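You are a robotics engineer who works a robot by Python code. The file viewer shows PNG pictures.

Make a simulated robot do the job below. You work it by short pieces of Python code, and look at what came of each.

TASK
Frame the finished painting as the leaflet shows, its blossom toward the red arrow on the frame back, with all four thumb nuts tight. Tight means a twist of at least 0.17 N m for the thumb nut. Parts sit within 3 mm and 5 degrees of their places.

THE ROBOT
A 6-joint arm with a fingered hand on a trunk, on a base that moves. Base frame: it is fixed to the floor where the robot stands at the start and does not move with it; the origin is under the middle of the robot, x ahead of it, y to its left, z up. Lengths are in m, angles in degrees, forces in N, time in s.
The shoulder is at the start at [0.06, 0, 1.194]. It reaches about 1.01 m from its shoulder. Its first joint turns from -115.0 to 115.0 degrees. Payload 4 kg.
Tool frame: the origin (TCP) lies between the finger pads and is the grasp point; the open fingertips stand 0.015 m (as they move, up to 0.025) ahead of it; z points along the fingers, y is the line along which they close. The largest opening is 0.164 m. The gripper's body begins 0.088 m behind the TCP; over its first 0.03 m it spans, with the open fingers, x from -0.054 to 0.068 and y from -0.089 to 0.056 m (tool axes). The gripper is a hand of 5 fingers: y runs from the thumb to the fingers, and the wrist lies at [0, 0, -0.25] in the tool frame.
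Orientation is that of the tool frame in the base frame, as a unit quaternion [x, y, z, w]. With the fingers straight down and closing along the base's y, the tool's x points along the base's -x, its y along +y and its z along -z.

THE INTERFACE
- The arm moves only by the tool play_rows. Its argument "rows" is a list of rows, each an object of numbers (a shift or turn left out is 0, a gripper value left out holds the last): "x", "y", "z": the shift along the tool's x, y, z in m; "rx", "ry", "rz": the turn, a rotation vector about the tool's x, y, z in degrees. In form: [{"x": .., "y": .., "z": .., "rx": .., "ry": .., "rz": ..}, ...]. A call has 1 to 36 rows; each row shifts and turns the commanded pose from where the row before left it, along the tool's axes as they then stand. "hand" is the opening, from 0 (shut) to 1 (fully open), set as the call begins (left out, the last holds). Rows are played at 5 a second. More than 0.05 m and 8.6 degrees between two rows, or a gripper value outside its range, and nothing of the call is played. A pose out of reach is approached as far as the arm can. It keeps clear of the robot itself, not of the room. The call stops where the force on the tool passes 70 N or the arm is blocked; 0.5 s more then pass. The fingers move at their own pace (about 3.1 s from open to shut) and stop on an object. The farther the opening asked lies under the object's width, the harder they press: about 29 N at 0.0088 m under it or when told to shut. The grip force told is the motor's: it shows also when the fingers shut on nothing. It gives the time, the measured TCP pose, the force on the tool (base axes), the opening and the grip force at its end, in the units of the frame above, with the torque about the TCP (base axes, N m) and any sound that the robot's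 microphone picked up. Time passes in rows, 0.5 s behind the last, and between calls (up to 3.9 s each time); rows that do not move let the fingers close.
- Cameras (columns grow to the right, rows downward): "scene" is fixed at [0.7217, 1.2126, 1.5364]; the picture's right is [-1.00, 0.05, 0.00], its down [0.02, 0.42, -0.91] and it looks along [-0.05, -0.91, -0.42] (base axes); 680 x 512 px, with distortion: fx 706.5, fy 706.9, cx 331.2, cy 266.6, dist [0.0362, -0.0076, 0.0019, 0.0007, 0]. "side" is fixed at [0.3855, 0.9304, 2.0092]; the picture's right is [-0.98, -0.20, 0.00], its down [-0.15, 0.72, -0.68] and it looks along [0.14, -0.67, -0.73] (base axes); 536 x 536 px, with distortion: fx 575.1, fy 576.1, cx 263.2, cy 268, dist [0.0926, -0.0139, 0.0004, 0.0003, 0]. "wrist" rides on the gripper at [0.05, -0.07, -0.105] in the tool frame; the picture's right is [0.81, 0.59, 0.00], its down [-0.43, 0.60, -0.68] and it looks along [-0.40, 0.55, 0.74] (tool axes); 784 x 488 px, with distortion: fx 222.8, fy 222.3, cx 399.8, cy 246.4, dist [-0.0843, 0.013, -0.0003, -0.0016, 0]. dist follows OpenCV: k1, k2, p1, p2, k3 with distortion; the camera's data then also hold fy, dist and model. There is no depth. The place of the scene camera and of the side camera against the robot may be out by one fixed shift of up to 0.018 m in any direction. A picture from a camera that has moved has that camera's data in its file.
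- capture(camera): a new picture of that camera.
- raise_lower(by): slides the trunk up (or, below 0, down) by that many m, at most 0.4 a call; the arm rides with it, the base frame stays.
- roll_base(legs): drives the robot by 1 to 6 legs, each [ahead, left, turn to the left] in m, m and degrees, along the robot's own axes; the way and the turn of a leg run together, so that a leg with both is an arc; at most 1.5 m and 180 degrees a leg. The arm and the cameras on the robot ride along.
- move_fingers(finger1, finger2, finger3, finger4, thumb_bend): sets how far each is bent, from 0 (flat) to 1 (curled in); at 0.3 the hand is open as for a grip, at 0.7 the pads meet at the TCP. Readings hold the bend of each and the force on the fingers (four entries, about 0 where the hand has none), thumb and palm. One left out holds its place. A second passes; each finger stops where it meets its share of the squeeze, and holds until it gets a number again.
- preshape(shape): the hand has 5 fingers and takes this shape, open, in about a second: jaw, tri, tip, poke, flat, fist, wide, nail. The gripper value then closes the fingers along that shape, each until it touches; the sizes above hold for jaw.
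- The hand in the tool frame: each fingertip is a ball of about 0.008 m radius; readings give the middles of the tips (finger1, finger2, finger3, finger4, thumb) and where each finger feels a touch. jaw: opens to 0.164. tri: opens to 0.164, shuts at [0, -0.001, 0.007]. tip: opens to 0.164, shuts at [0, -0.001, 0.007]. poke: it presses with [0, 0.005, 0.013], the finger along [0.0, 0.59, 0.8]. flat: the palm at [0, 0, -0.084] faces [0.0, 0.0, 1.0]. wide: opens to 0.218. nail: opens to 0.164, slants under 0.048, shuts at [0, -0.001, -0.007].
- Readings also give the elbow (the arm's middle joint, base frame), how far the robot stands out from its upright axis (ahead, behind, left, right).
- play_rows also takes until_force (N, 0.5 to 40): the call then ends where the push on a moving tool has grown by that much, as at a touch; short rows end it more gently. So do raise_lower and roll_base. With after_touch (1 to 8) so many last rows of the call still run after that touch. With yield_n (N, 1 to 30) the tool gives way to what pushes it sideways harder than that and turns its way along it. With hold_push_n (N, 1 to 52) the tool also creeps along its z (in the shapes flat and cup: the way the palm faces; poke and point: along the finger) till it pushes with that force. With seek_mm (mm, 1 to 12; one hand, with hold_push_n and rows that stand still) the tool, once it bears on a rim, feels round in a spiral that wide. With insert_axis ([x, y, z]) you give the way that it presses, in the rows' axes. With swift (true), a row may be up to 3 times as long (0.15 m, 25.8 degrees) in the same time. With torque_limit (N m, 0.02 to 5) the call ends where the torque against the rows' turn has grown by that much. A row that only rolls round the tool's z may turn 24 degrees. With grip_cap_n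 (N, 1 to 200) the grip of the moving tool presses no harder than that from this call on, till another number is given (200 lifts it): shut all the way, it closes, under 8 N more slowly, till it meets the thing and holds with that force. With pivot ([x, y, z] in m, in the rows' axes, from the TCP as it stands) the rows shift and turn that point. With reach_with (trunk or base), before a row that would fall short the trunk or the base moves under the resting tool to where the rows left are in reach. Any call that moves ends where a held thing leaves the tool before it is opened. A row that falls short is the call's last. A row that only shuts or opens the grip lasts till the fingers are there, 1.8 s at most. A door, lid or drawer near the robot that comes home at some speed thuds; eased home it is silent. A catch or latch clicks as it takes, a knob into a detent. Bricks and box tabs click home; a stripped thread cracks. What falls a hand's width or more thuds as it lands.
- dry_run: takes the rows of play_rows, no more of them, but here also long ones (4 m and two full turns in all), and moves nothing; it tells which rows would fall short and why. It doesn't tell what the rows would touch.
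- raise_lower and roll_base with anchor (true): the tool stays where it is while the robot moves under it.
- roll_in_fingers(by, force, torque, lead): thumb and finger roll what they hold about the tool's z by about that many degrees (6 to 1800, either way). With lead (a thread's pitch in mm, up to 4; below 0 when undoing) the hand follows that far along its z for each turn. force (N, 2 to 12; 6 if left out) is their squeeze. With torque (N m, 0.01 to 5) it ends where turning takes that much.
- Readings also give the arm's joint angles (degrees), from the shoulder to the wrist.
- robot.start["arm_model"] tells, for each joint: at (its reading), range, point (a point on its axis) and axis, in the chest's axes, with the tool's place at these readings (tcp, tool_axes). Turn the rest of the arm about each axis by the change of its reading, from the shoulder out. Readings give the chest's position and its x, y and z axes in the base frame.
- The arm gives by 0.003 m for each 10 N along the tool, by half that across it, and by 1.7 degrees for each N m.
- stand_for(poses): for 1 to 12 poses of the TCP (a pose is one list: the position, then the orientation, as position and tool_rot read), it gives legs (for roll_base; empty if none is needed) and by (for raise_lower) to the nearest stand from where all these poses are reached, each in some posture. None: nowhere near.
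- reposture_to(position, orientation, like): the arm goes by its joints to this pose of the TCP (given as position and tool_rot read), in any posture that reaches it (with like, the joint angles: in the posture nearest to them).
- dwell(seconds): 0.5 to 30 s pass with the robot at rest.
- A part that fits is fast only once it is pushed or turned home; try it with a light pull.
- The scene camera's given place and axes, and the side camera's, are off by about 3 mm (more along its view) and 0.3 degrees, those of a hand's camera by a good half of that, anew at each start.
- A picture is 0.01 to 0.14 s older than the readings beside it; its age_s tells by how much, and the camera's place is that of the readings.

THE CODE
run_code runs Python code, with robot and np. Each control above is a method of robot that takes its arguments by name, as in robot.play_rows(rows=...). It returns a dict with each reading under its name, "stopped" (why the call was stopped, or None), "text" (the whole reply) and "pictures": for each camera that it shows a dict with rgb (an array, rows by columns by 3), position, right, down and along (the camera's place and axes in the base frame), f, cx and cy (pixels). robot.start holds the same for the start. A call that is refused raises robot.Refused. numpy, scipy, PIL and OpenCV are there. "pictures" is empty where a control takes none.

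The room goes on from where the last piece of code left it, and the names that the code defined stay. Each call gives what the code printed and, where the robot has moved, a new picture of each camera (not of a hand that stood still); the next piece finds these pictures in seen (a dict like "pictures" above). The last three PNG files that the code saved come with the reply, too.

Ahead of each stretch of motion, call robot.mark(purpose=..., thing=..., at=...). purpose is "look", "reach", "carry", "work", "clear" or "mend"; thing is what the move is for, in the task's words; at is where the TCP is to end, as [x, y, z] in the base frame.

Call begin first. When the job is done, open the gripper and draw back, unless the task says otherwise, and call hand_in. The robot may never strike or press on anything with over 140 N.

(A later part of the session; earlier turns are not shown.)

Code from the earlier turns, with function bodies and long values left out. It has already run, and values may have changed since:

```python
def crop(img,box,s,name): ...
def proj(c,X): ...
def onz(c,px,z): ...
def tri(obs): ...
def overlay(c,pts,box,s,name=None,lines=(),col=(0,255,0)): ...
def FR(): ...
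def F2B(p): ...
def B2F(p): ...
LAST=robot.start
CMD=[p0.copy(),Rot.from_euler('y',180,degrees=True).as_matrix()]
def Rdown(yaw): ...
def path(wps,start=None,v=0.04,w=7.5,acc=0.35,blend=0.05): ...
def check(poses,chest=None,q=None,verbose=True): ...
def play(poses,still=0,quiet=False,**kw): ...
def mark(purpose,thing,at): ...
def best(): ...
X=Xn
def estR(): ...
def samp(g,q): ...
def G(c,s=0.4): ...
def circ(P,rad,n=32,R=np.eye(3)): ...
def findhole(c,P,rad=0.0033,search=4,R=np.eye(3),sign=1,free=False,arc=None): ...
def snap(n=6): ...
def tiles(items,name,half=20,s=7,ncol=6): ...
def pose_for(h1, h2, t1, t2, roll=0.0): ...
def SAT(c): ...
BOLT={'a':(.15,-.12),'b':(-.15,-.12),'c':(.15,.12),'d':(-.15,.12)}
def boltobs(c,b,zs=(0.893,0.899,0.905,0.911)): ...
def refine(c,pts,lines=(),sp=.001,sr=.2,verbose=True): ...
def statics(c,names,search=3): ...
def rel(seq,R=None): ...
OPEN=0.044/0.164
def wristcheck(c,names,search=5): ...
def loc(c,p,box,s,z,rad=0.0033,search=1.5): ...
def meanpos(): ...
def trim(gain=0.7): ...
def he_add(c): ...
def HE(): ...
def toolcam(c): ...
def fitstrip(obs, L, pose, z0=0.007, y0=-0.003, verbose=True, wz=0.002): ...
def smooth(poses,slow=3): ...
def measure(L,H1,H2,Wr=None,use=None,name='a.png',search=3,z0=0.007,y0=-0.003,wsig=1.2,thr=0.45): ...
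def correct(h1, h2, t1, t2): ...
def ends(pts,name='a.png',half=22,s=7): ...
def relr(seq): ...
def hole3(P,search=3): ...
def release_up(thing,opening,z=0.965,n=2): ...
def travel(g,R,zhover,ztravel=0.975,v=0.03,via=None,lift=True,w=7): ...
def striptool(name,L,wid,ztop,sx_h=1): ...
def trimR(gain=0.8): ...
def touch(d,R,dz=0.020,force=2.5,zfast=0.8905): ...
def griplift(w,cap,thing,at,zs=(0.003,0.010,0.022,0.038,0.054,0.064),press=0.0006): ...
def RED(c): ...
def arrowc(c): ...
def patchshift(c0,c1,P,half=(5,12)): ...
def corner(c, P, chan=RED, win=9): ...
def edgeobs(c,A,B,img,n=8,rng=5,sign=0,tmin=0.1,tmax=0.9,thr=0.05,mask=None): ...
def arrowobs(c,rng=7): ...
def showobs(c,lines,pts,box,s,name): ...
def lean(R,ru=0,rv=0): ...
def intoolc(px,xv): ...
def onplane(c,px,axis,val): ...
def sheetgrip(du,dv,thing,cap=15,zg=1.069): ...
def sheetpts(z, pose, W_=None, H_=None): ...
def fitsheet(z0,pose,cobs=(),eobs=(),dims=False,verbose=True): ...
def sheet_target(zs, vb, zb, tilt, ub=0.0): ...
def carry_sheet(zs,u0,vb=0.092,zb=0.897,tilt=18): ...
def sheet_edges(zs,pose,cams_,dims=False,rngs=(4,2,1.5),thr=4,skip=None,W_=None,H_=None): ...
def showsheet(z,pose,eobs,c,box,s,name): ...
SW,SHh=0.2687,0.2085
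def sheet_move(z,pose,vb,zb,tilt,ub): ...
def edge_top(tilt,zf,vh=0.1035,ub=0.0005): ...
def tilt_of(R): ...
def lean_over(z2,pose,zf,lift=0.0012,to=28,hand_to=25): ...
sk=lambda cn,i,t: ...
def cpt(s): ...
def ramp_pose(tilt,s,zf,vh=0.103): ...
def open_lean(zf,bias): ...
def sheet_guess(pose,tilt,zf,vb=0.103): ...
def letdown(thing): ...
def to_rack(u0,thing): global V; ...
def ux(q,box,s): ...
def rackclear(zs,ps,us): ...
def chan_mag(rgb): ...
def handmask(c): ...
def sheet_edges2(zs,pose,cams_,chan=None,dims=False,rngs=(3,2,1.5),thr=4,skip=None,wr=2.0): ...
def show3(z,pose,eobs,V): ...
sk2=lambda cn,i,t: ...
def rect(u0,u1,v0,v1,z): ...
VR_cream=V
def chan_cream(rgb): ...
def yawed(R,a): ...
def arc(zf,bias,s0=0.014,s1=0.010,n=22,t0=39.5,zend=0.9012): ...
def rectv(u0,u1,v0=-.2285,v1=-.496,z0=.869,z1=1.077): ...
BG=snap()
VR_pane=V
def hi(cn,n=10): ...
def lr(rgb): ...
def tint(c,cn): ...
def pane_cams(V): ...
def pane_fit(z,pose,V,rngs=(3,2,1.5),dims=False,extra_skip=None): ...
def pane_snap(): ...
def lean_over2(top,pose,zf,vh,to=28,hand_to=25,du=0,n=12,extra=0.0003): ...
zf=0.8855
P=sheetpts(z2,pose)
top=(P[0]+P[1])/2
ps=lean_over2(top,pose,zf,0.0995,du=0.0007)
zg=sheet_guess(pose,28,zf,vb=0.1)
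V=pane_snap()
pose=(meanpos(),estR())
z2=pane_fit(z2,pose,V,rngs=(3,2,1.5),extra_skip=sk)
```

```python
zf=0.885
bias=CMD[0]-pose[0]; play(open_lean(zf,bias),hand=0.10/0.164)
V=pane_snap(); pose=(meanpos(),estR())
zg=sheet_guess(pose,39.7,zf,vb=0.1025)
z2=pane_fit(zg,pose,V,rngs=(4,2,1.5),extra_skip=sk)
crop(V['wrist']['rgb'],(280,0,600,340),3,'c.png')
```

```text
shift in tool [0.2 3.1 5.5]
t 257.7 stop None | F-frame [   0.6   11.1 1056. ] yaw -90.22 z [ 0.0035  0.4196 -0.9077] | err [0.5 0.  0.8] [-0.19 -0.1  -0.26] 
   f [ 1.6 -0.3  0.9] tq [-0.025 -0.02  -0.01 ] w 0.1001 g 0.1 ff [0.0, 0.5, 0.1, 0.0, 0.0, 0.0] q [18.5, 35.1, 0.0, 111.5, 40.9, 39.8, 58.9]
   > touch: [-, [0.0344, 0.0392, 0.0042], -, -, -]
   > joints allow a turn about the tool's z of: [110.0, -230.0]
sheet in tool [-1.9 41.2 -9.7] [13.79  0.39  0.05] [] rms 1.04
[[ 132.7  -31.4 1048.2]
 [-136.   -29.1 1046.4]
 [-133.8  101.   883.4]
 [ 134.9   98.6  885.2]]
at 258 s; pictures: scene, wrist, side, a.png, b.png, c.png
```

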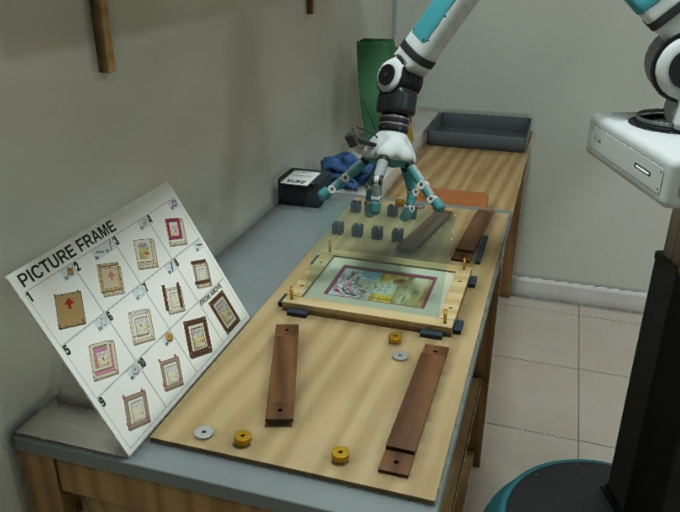

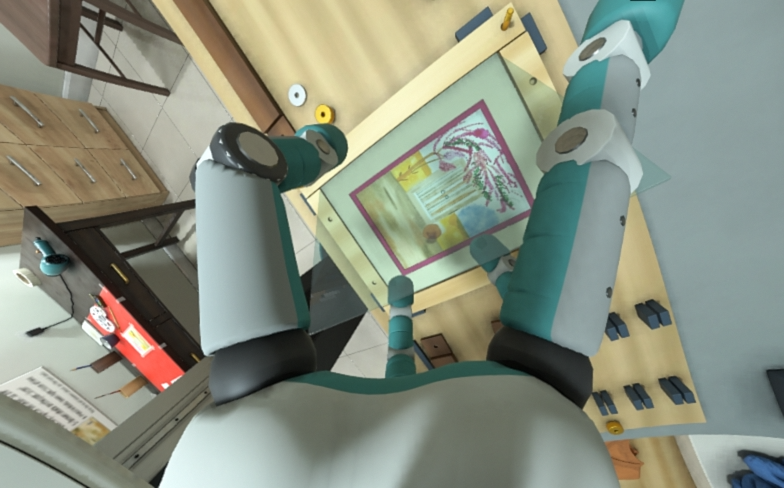

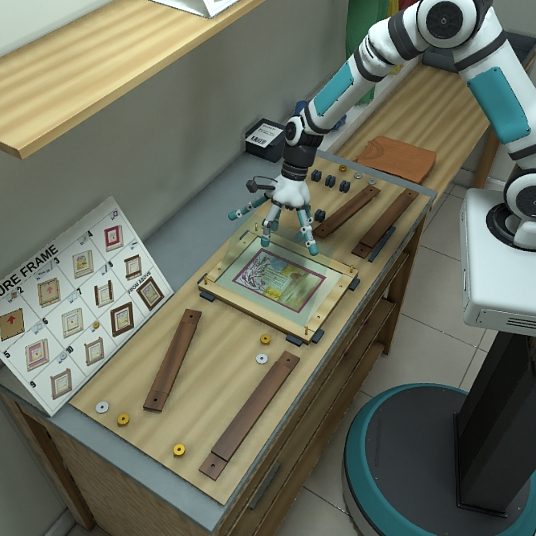

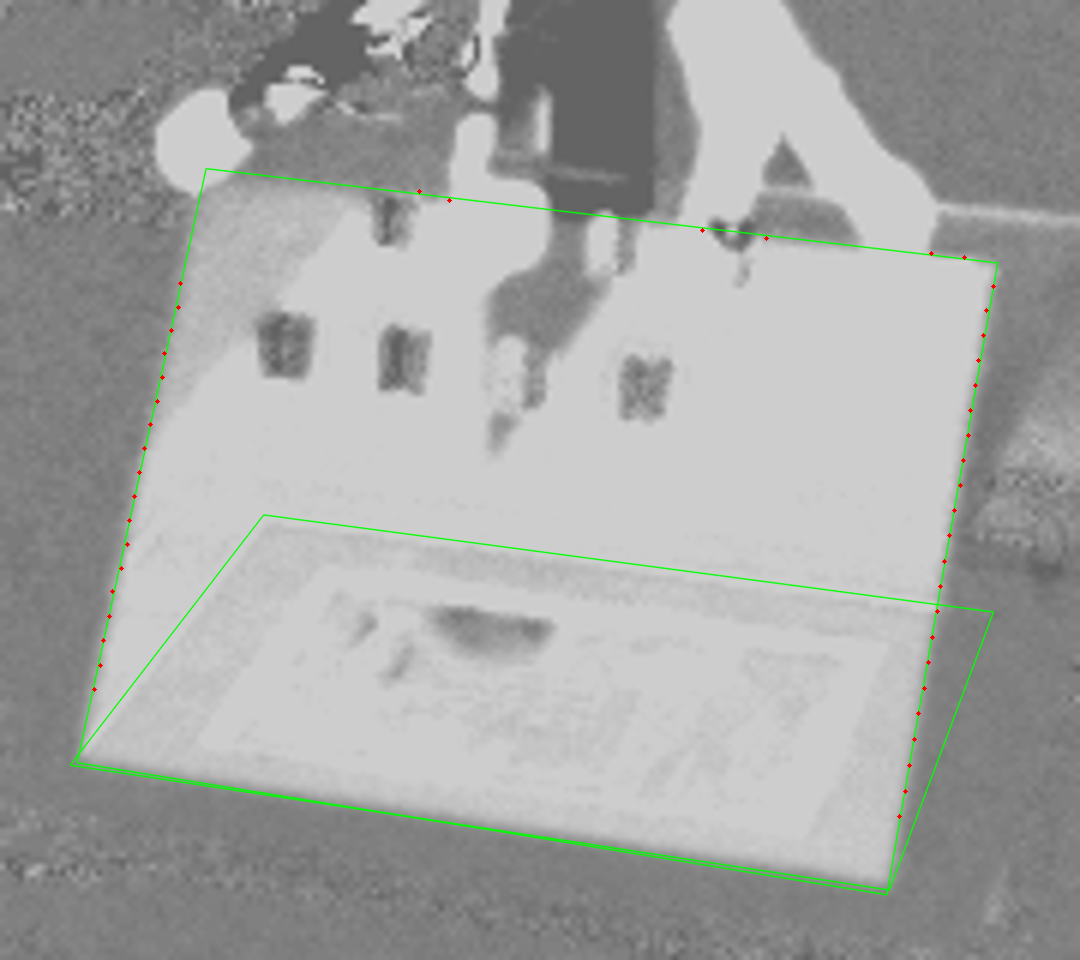

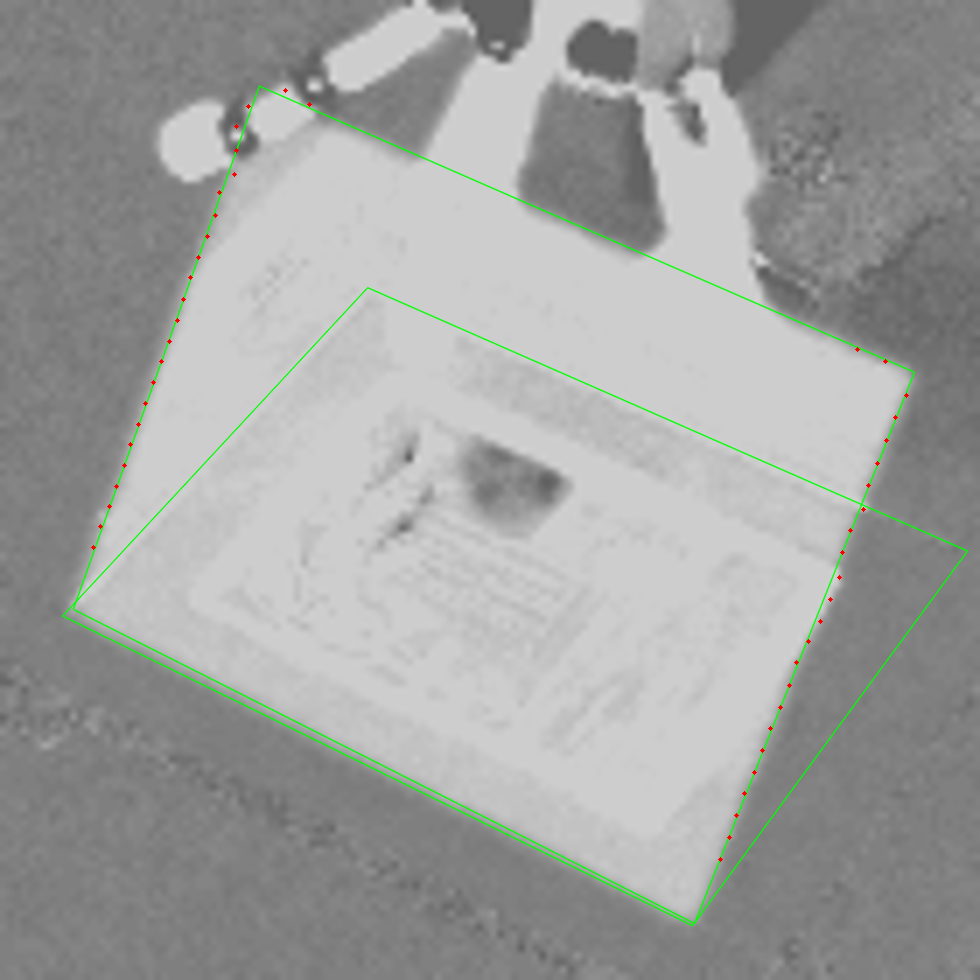

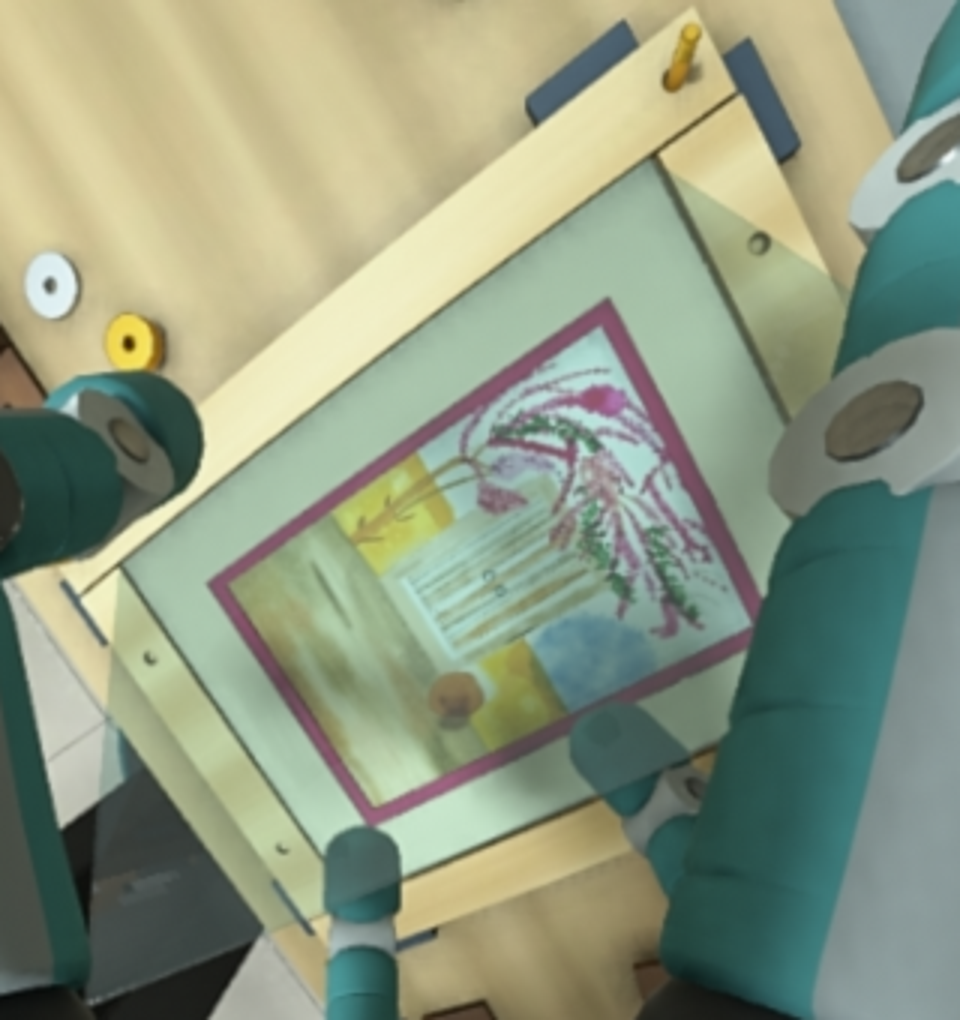

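```python
print(np.round((ramp_pose(39.3,0.0145,zf)[0]-pose[0])@FR()*1000,1))
bias=FR()@np.array([0.0,0.0005,-0.0005])
r=play(arc(zf,bias,s0=0.0145,s1=0.011,t0=39.3,zend=0.9025))
V=pane_snap(); pose=(meanpos(),estR())
zg=sheet_guess(pose,81.5,zf,vb=0.1035)
cs=pane_cams(V)
P=sheetpts(np.concatenate([zg,[SW,SHh]]),pose)
Ls=[list(P)+[P[0]]]
overlay(cs[0][1],[],(275,225,485,345),5,'a.png',lines=Ls); overlay(cs[1][1],[],(195,205,365,350),6,'b.png',lines=Ls)
crop(V['wrist']['rgb'],(120,0,740,380),2.2,'c.png')
```

```text
[-0.4  0.1  0. ]
end tilt 81.69999999999933
t 262.4 stop None | F-frame [ -0.1 -65.2 928.3] yaw -90.22 z [ 0.0031  0.4213 -0.9069] | err [-0.1 -1.1  0.7] [-0.08 -0.08 -0.26] 
   f [-0.   0.3 -1.6] tq [ 0.043  0.027 -0.01 ] w 0.1001 g 0.1 ff [0.0, 0.5, 0.2, 0.1, 0.0, 0.0] q [27.3, 52.9, 0.0, 105.1, 47.6, 34.6, 40.8]
   > touch: [-, [0.036, 0.0431, -0.0009], -, -, -]
   > joints allow a turn about the tool's z of: [130.0, -210.0]
at 262 s; pictures: scene, wrist, side, a.png, b.png, c.png
```

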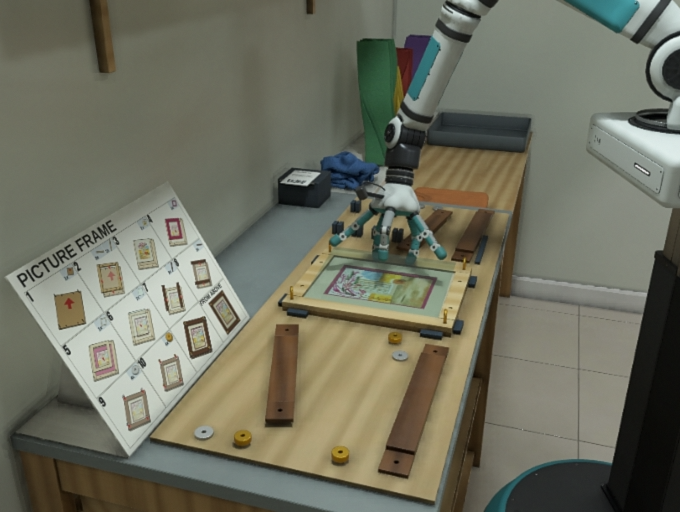

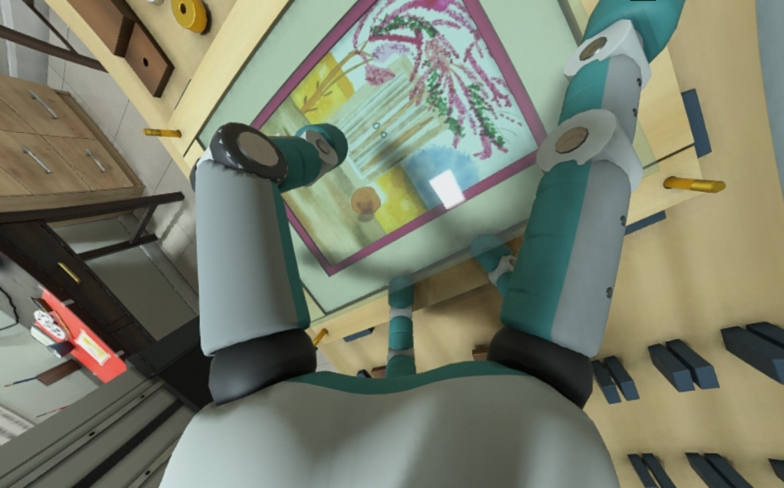

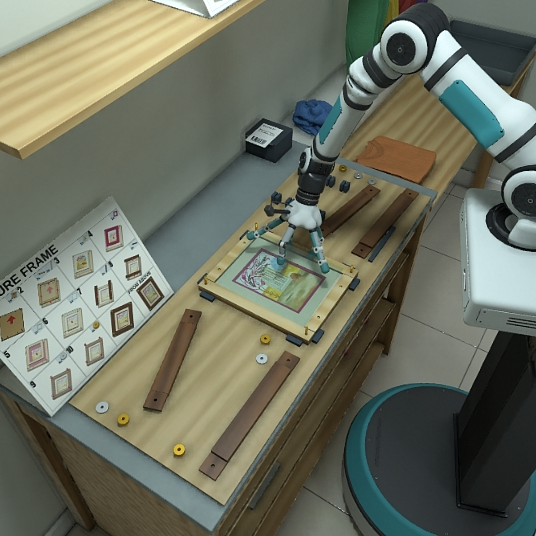

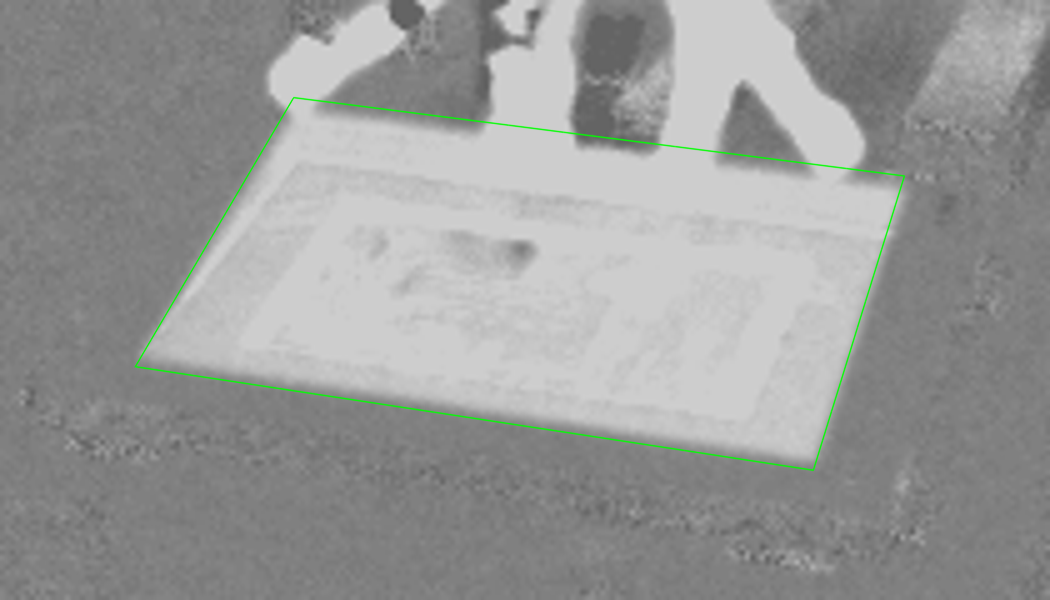

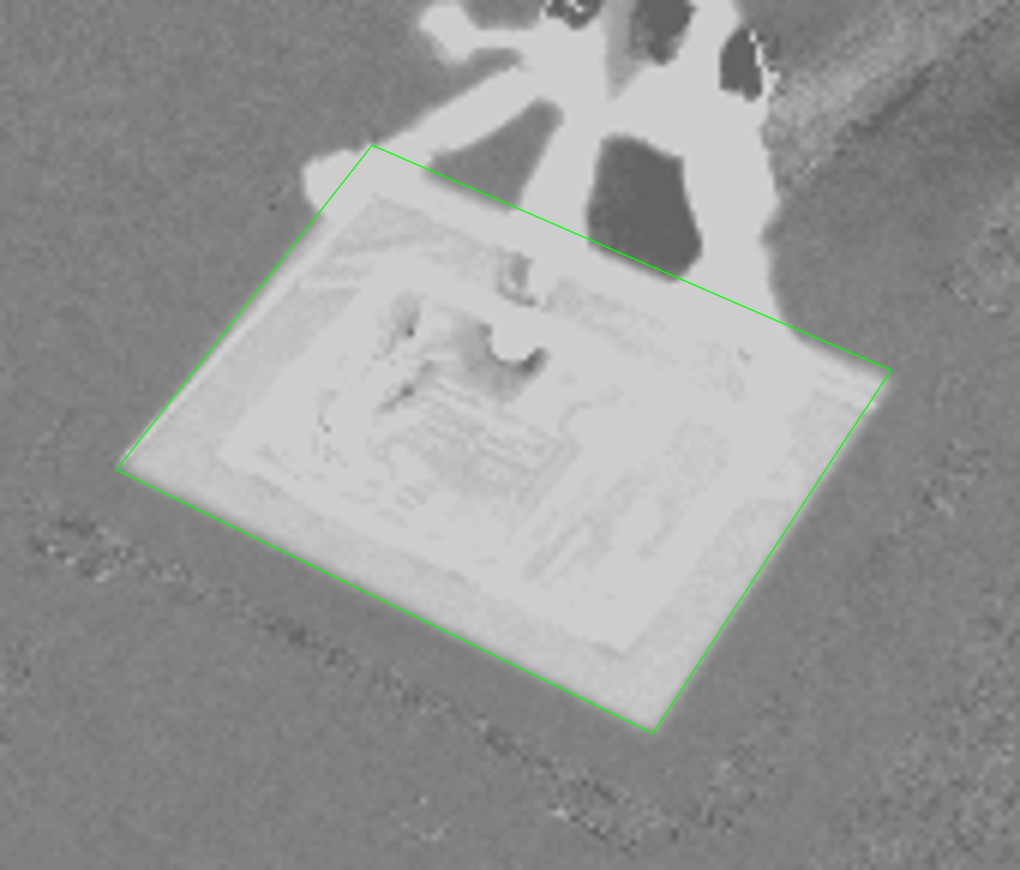

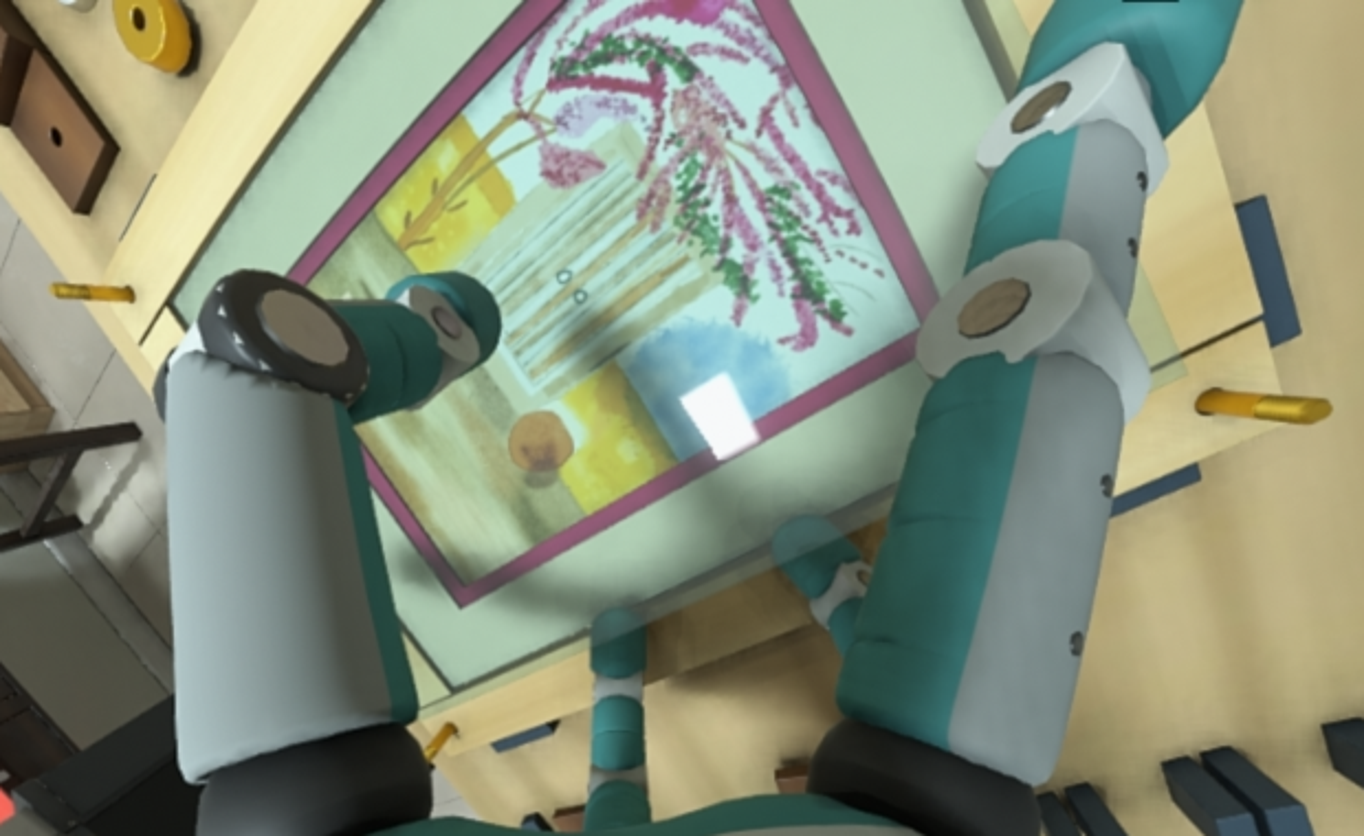

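```python
letdown('pane')
V=pane_snap(); pose=(meanpos(),estR())
cs=pane_cams(V)
Ls=[rect(-.135,.135,-.105,.105,0.8875)]
overlay(cs[0][1],[],(275,225,485,345),5,'a.png',lines=Ls); overlay(cs[1][1],[],(195,205,365,350),6,'b.png',lines=Ls)
crop(V['wrist']['rgb'],(120,0,740,380),2.2,'c.png')
```

```text
t 264.1 stop None | F-frame [ -0.9 -78.8 926.9] yaw -90.22 z [ 0.0035  0.4196 -0.9077] | err [-0.9 -0.7 -0.7] [-0.19 -0.1  -0.26] 
   f [0.5 0.2 0.1] tq [-0.015 -0.016  0.02 ] w 0.0998 g 0.1 ff [0.0, 0.0, 0.0, 0.0, 0.0, 0.1] q [28.8, 53.0, 0.0, 104.8, 46.5, 35.0, 40.4]
   > joints allow a turn about the tool's z of: [130.0, -210.0]
at 264 s; pictures: scene, wrist, side, a.png, b.png, c.png
```

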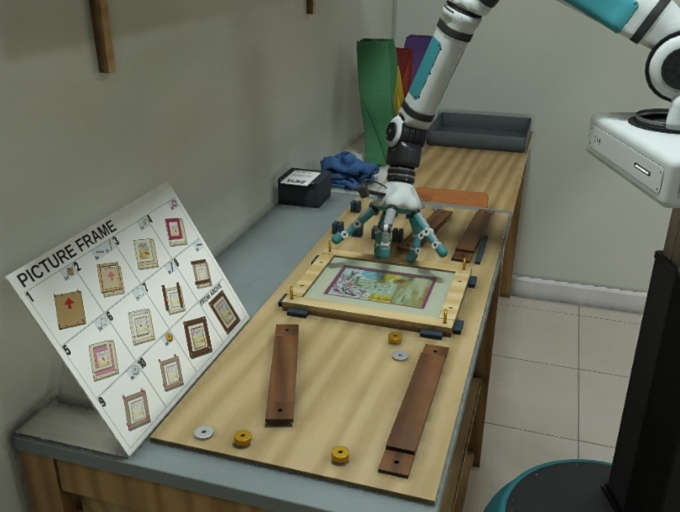

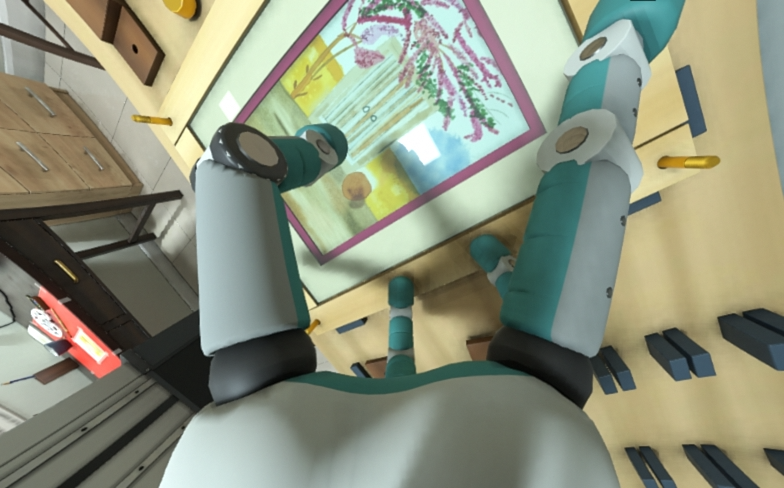

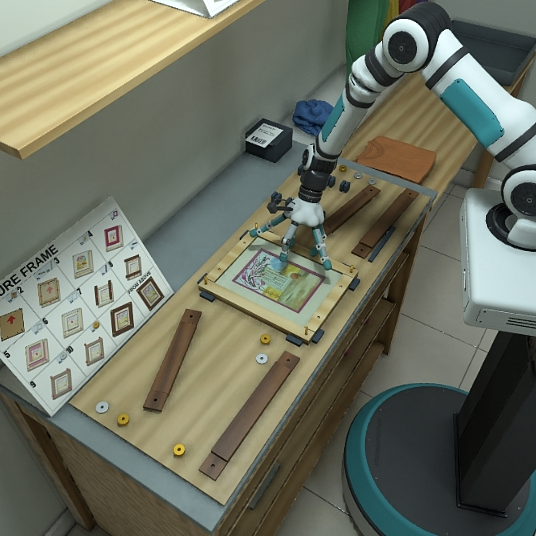

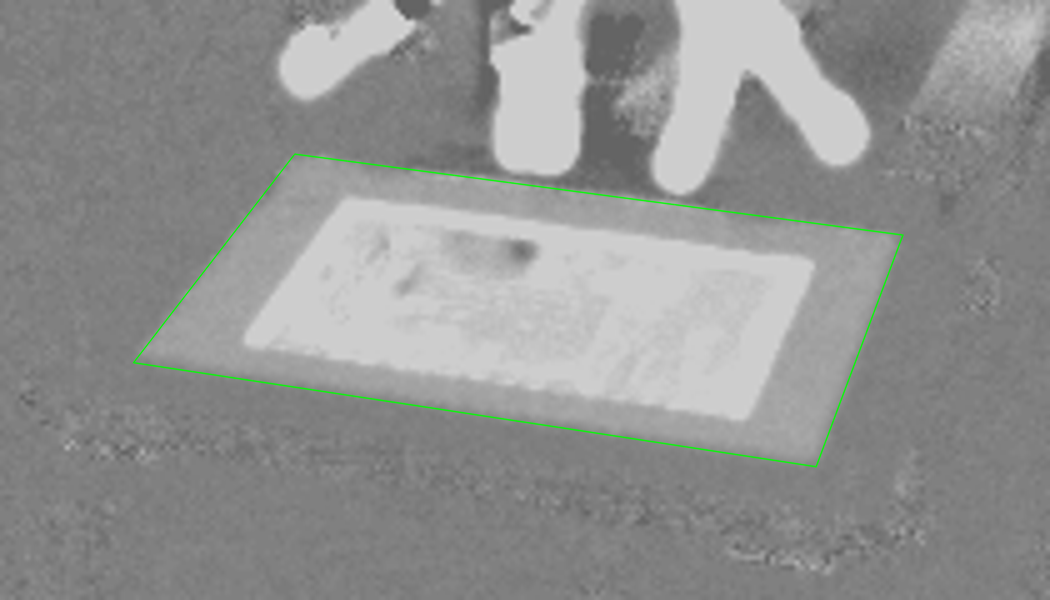

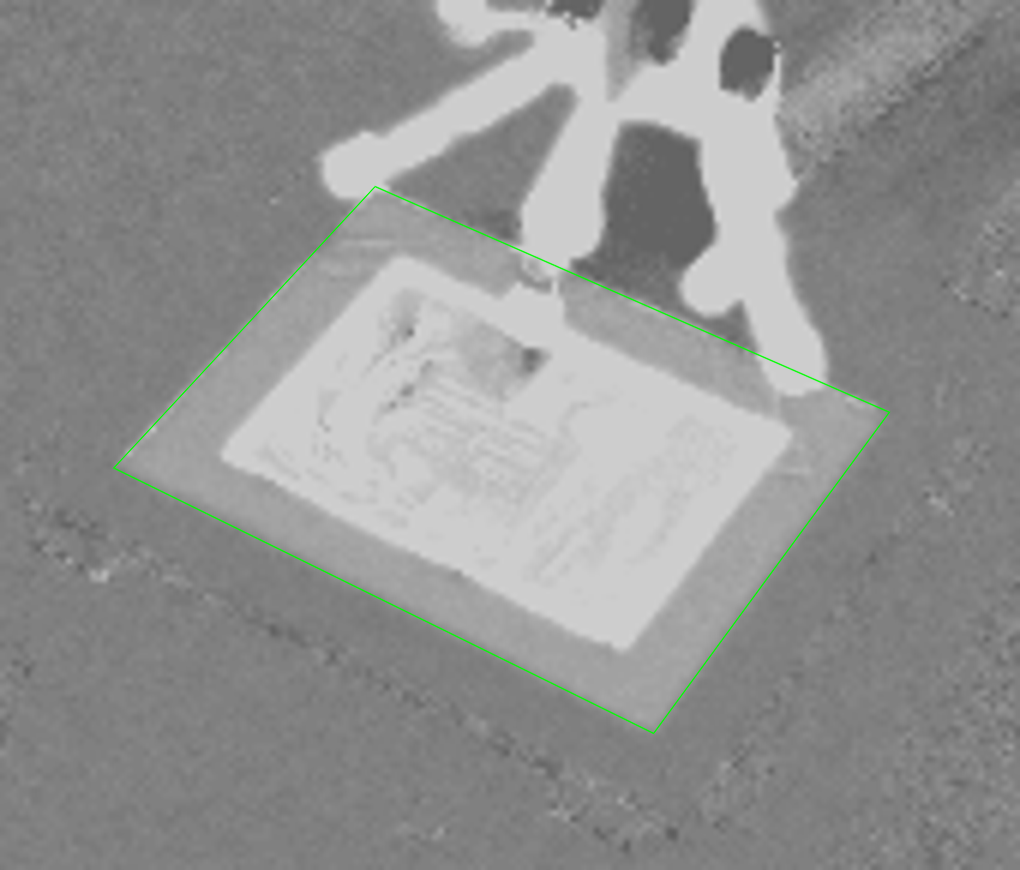

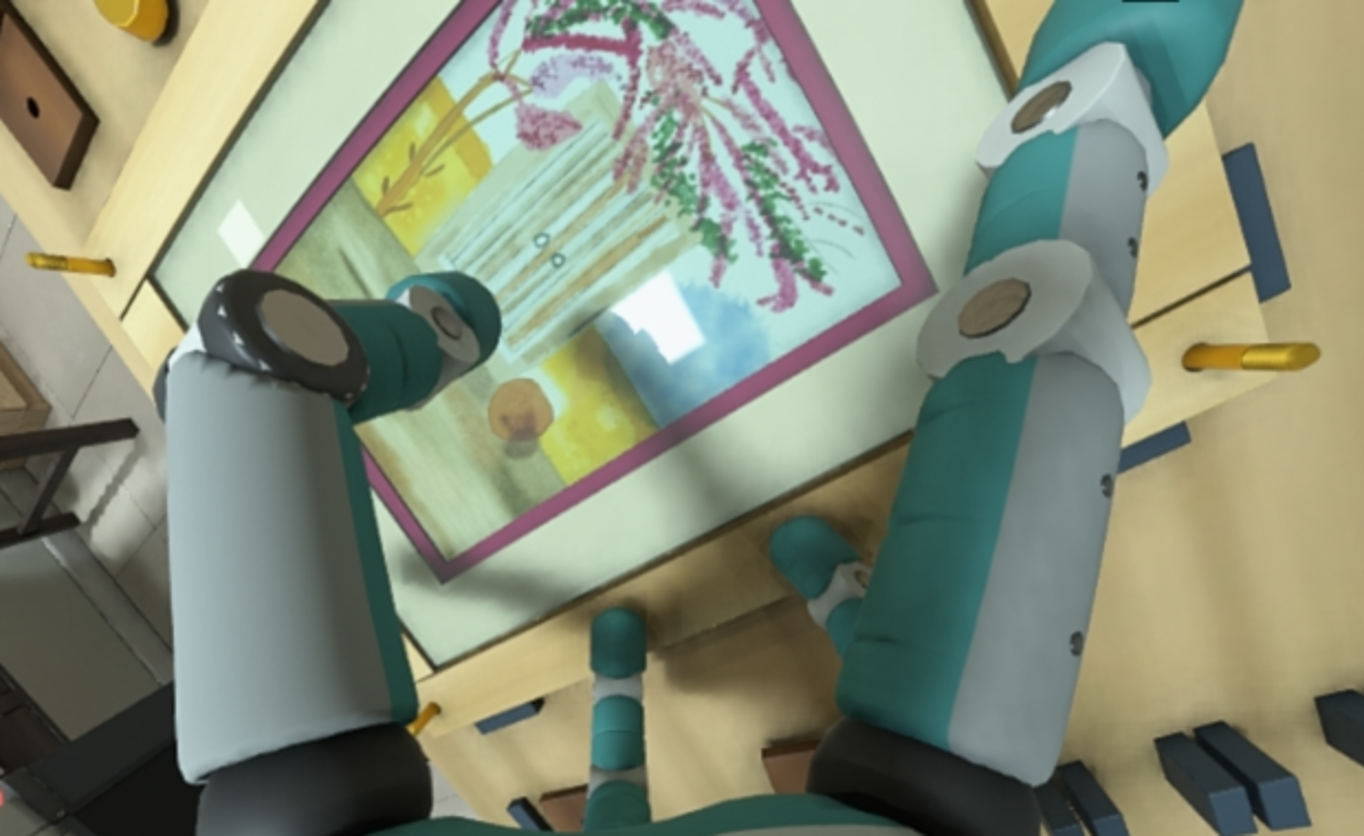

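```python
for k in X: print(k,np.round(B2F(np.array(X[k]))*1000,1))
print(LAST['text'])
print(BOLT, OPEN)
crop(BG['scene']['rgb'],(380,195,510,275),8,'a.png'); crop(BG['side']['rgb'],(300,155,440,270),8,'b.png')
```

```text
LS1a [172.6 165.8 876.9]
LS1b [172.8 465.8 877. ]
SR1a [121.3 221.1 880.8]
SR1b [ 45.1 448.7 880.8]
LS2a [-14.7 256.6 876.9]
LS2b [-17.6 556.4 876.9]
SS1a [-80.5 314.4 877. ]
SS1b [-73.  434.2 877. ]
LR1a [-147.4  199.3  873.9]
LR1b [-146.9  499.3  873.9]
W1 [136.7 520.3 872.6]
W2 [-91.  227.6 872.6]
N1 [ 74.5 519.7 880.5]
N2 [-69.7 510.9 880.5]
N3 [-70.9 179.4 880.5]
SS2a [ 155.3 -173.8  877. ]
SS2b [  35.2 -173.5  877. ]
SR2a [  -6.2 -231.   880.8]
SR2b [ -45.8 -467.8  880.8]
LR2a [-133.4 -223.7  873.9]
LR2b [-151.7 -520.3  875.6]
Ba0 [ 149.6 -119.8  880.6]
Ba1 [ 150.2 -120.6  914.8]
Bb0 [-150.4 -120.1  880.6]
Bb1 [-149.8 -119.9  914.8]
Bc0 [149.8 120.2 880.6]
Bc1 [150.4 119.4 914.8]
Bd0 [-150.3  119.9  880.5]
Bd1 [-149.6  120.1  914.8]
Pa [150.  -59.5 882.1]
Pc [150.1  60.5 882.1]
Pb [-150.   -60.2  882. ]
Pd [-149.9   59.8  882.1]
At [121.5  -0.9 879.9]
A1 [ 56.1 -55.1 879.9]
A2 [ 55.8  53.5 879.9]
A3 [  5.9 -14.9 879.9]
A4 [  6.5  16.6 879.9]
W3 [  23.2 -523.8  872.5]
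W4 [ -25.1 -522.1  872.5]
N4 [  79.6 -524.8  880.5]
clock: 264.1
position: [0.5215, -0.1584, 0.9269]
tool_rot: [0.96, -0.178, 0.04, -0.211]
ft_force: [0.5, 0.0, 0.1]
ft_torque: [-0.02, -0.01, 0.02]
width: 0.0998
gripper_force: 0.1
shape: tri
bend: [0.0, 0.46, 0.45, 0.0, 0.46]
finger forces: [0.0, 0.0, 0.0, 0.0, 0.0, 0.1]
fingertips: [[0.1119, -0.0358, -0.0102], [0.034, 0.047, 0.0071], [-0.0339, 0.0465, 0.0055], [-0.1133, -0.0368, -0.0117], [-0.0002, -0.0574, 0.0068]]
joint angles: [28.8, 53.0, 0.0, 104.8, 46.5, 35.0, 40.4]
elbow: [0.3177, -0.166, 1.5139]
joints allow a turn about the tool's z of: [130.0, -210.0]
trunk travel left (down, up): [-0.862, 0.128]
robot x, y, heading: [-0.0088, -0.0187, -0.2]
stands out: [0.658, 0.311, 0.308, 0.308]
chest position: [-0.0071, -0.0149, 1.333]
chest axes: [[1.0, -0.0037, -0.0016], [0.0037, 1.0, 0.0002], [0.0016, -0.0002, 1.0]]
{'a': (0.15, -0.12), 'b': (-0.15, -0.12), 'c': (0.15, 0.12), 'd': (-0.15, 0.12)} 0.26829268292682923
at 264 s; pictures: a.png, b.png
```

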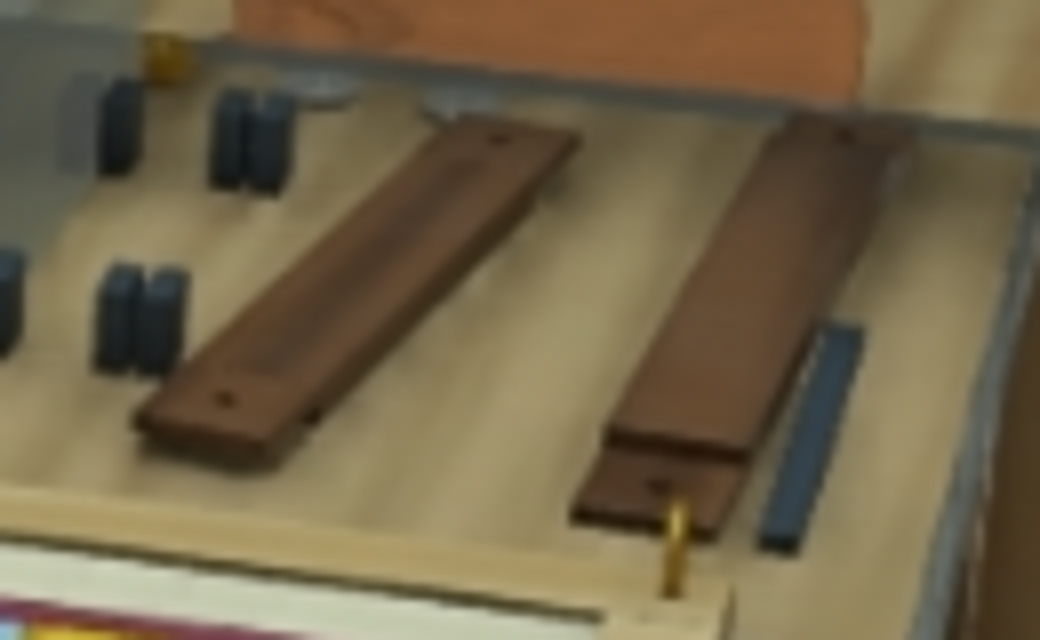

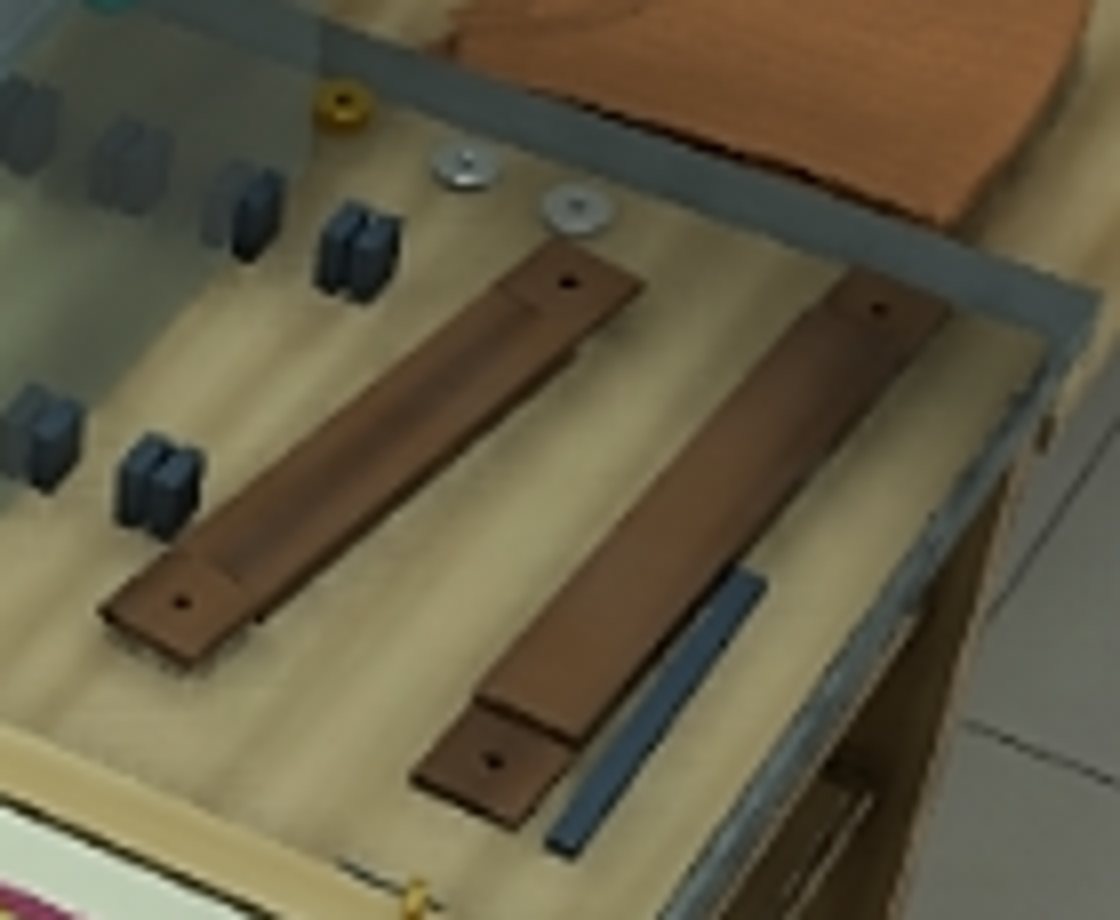

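```python
for a,b in [((821,322),(740,562)),((864,327),(767,581)),((800,542),(576,851)),((760,537),(546,836))]:
    Pp,e=tri([(BG['scene'],ux(a,(380,195),8)),(BG['side'],ux(b,(300,155),8))]); print('bar',np.round(B2F(Pp)*1000,1),e, np.round(B2F(onz(BG['side'],ux(b,(300,155),8),0.875))*1000,1))
V0=V; V=dict(V); V['scene'],V['side']=BG['scene'],BG['side']
for k in ['LR2a','LR2b','SR2a','SR2b','LR1a','LR1b','SR1a','SR1b']:
    print(k,end=' '); hole3(X[k])
    q,s_,_=findhole(BG['side'],X[k],search=3); print('    side only',np.round(B2F(onz(BG['side'],q,0.8745 if k[0]=='L' else 0.8808))*1000,1))
    for W_ in (VR_cream,VR_pane):
        c=W_['wrist']; q0=proj(c,X[k])
        if 10<q0[0]<770 and 10<q0[1]<300:
            q,s_,_=findhole(c,X[k],search=4); print('    wrist',np.round(B2F(onz(c,q,0.8745 if k[0]=='L' else 0.8808))*1000,1),round(s_,2))
V=V0
```

```text
bar [-162.2 -367.   871.1] [array([0.19, 0.1 ]), array([-0.14, -0.11])] [-163.9 -362.5  875. ]
bar [-175.5 -359.3  874.3] [array([0.16, 0.08]), array([-0.12, -0.1 ])] [-176.2 -358.3  875. ]
bar [-175.6 -200.8  872.7] [array([-0.04, -0.02]), array([0.03, 0.02])] [-176.2 -198.7  875. ]
bar [-164.1 -202.2  872.2] [array([-0.19, -0.1 ]), array([0.13, 0.11])] [-164.5 -199.7  875. ]
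LR2a scene 0.40 side 0.73 [-133.4 -224.   873.7] [array([0.06, 0.03]), array([-0.04, -0.03])]
    side only [-133.9 -223.2  874.5]
LR2b scene 0.29 side 0.60 [-150.1 -522.5  874.5] [array([-0.11, -0.06]), array([0.09, 0.07])]
    side only [-149.8 -522.7  874.5]
    wrist [-151.4 -525.2  874.5] 0.59
    wrist [-151.7 -524.6  874.5] 0.63
SR2a scene 0.39 side 0.71 [  -6.5 -230.3  881.2] [array([0.03, 0.01]), array([-0.02, -0.02])]
    side only [  -6.4 -230.7  880.8]
    wrist [  -6.8 -232.2  880.8] 0.77
SR2b scene 0.30 side 0.77 [ -45.8 -467.1  881.1] [array([-0.01, -0.  ]), array([0.01, 0.  ])]
    side only [ -45.7 -467.4  880.8]
    wrist [ -47.1 -469.9  880.8] 0.47
    wrist [ -47.9 -469.2  880.8] 0.56
LR1a scene 0.64 side 0.69 [-147.1  198.4  873.3] [array([0.07, 0.04]), array([-0.04, -0.04])]
    side only [-147.6  199.2  874.5]
LR1b scene 0.76 side 0.67 [-146.4  499.2  873.6] [array([-0.32, -0.19]), array([0.17, 0.18])]
    side only [-146.2  499.4  874.5]
SR1a scene 0.58 side 0.86 [121.6 221.1 880.7] [array([0.03, 0.02]), array([-0.02, -0.02])]
    side only [121.4 221.1 880.8]
SR1b scene 0.76 side 0.93 [ 45.  448.9 881.1] [array([0.03, 0.02]), array([-0.02, -0.02])]
    side only [ 45.1 448.8 880.8]
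at 264 s; pictures: none, as the robot has not moved
```

```python
X['LR2a']=F2B([-0.1336,-0.2238,0.8745]); X['LR2b']=F2B([-0.1507,-0.5233,0.8745])
def railpose(name,shift=0.0,flip=False):
    a,b=X[name+'a'],X[name+'b']; m=(a+b)/2; d=B2F(a)-B2F(b)
    if d[1]<0: d=-d
    yaw=np.degrees(np.arctan2(d[1],d[0]))-90+(180 if flip else 0); R=Rdown(yaw)
    g=m+R@np.array([shift,0.003,0]); g[2]=0.8857
    print(name,'grip',np.round(B2F(g)*1000,1),'yaw',round(yaw,2)); return g,R
g,Rg=railpose('LR2',-0.004)
mark('reach','long rail',g); trim()
top=g.copy(); top[2]=0.975; hov=g.copy(); hov[2]=0.915
wps=[(F2B([-0.005,-0.09,0.975]),lean(Rdown(-85),ru=16)),(F2B([-0.08,-0.25,0.985]),Rdown(-40)),(top,Rg)]
ps=path(wps,v=0.028,w=7,acc=0.25,blend=0.04); ps+=path([(hov,Rg)],start=ps[-1],v=0.016,acc=0.3)
Q,E=check(ps); assert E.max()<0.05
play(ps,hand=0.056/0.164,still=1); trim(); trimR()
V=snap(); he_add(V['wrist']); h=striptool('LR2',0.308,0.042,0.8745)
crop(V['side']['rgb'],(320,130,450,270),7,'b.png')
```

```text
LR2 grip [-139.4 -377.7  885.7] yaw -3.27
ik: maxerr 0.000 min [ 27.  37.   0. 105.   0.  17. -34.] max [ 58.  52.   0. 121.  44.  35.  50.] step [ 4.  4.  0.  2.  7.  2. 10.] n 24
t 269.5 stop None | F-frame [-139.7 -377.4  914. ] yaw -3.47 z [-0.0036  0.0052 -1.    ] | err [-0.3  0.4 -1. ] [ 0.3   0.21 -0.21] 
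   f [0.3 0.3 0.4] tq [-0.007  0.019 -0.01 ] w 0.0559 g 0.1 ff [0.1, 0.0, 0.0, 0.0, 0.0, 0.1] q [57.6, 47.8, 0.0, 115.6, 0.2, 16.9, -33.8]
   > joints allow a turn about the tool's z of: [200.0, -140.0]
hole in tool [149.5  -3.8  39.9] 0.13
at 270 s; pictures: scene, wrist, side, a.png, b.png
```

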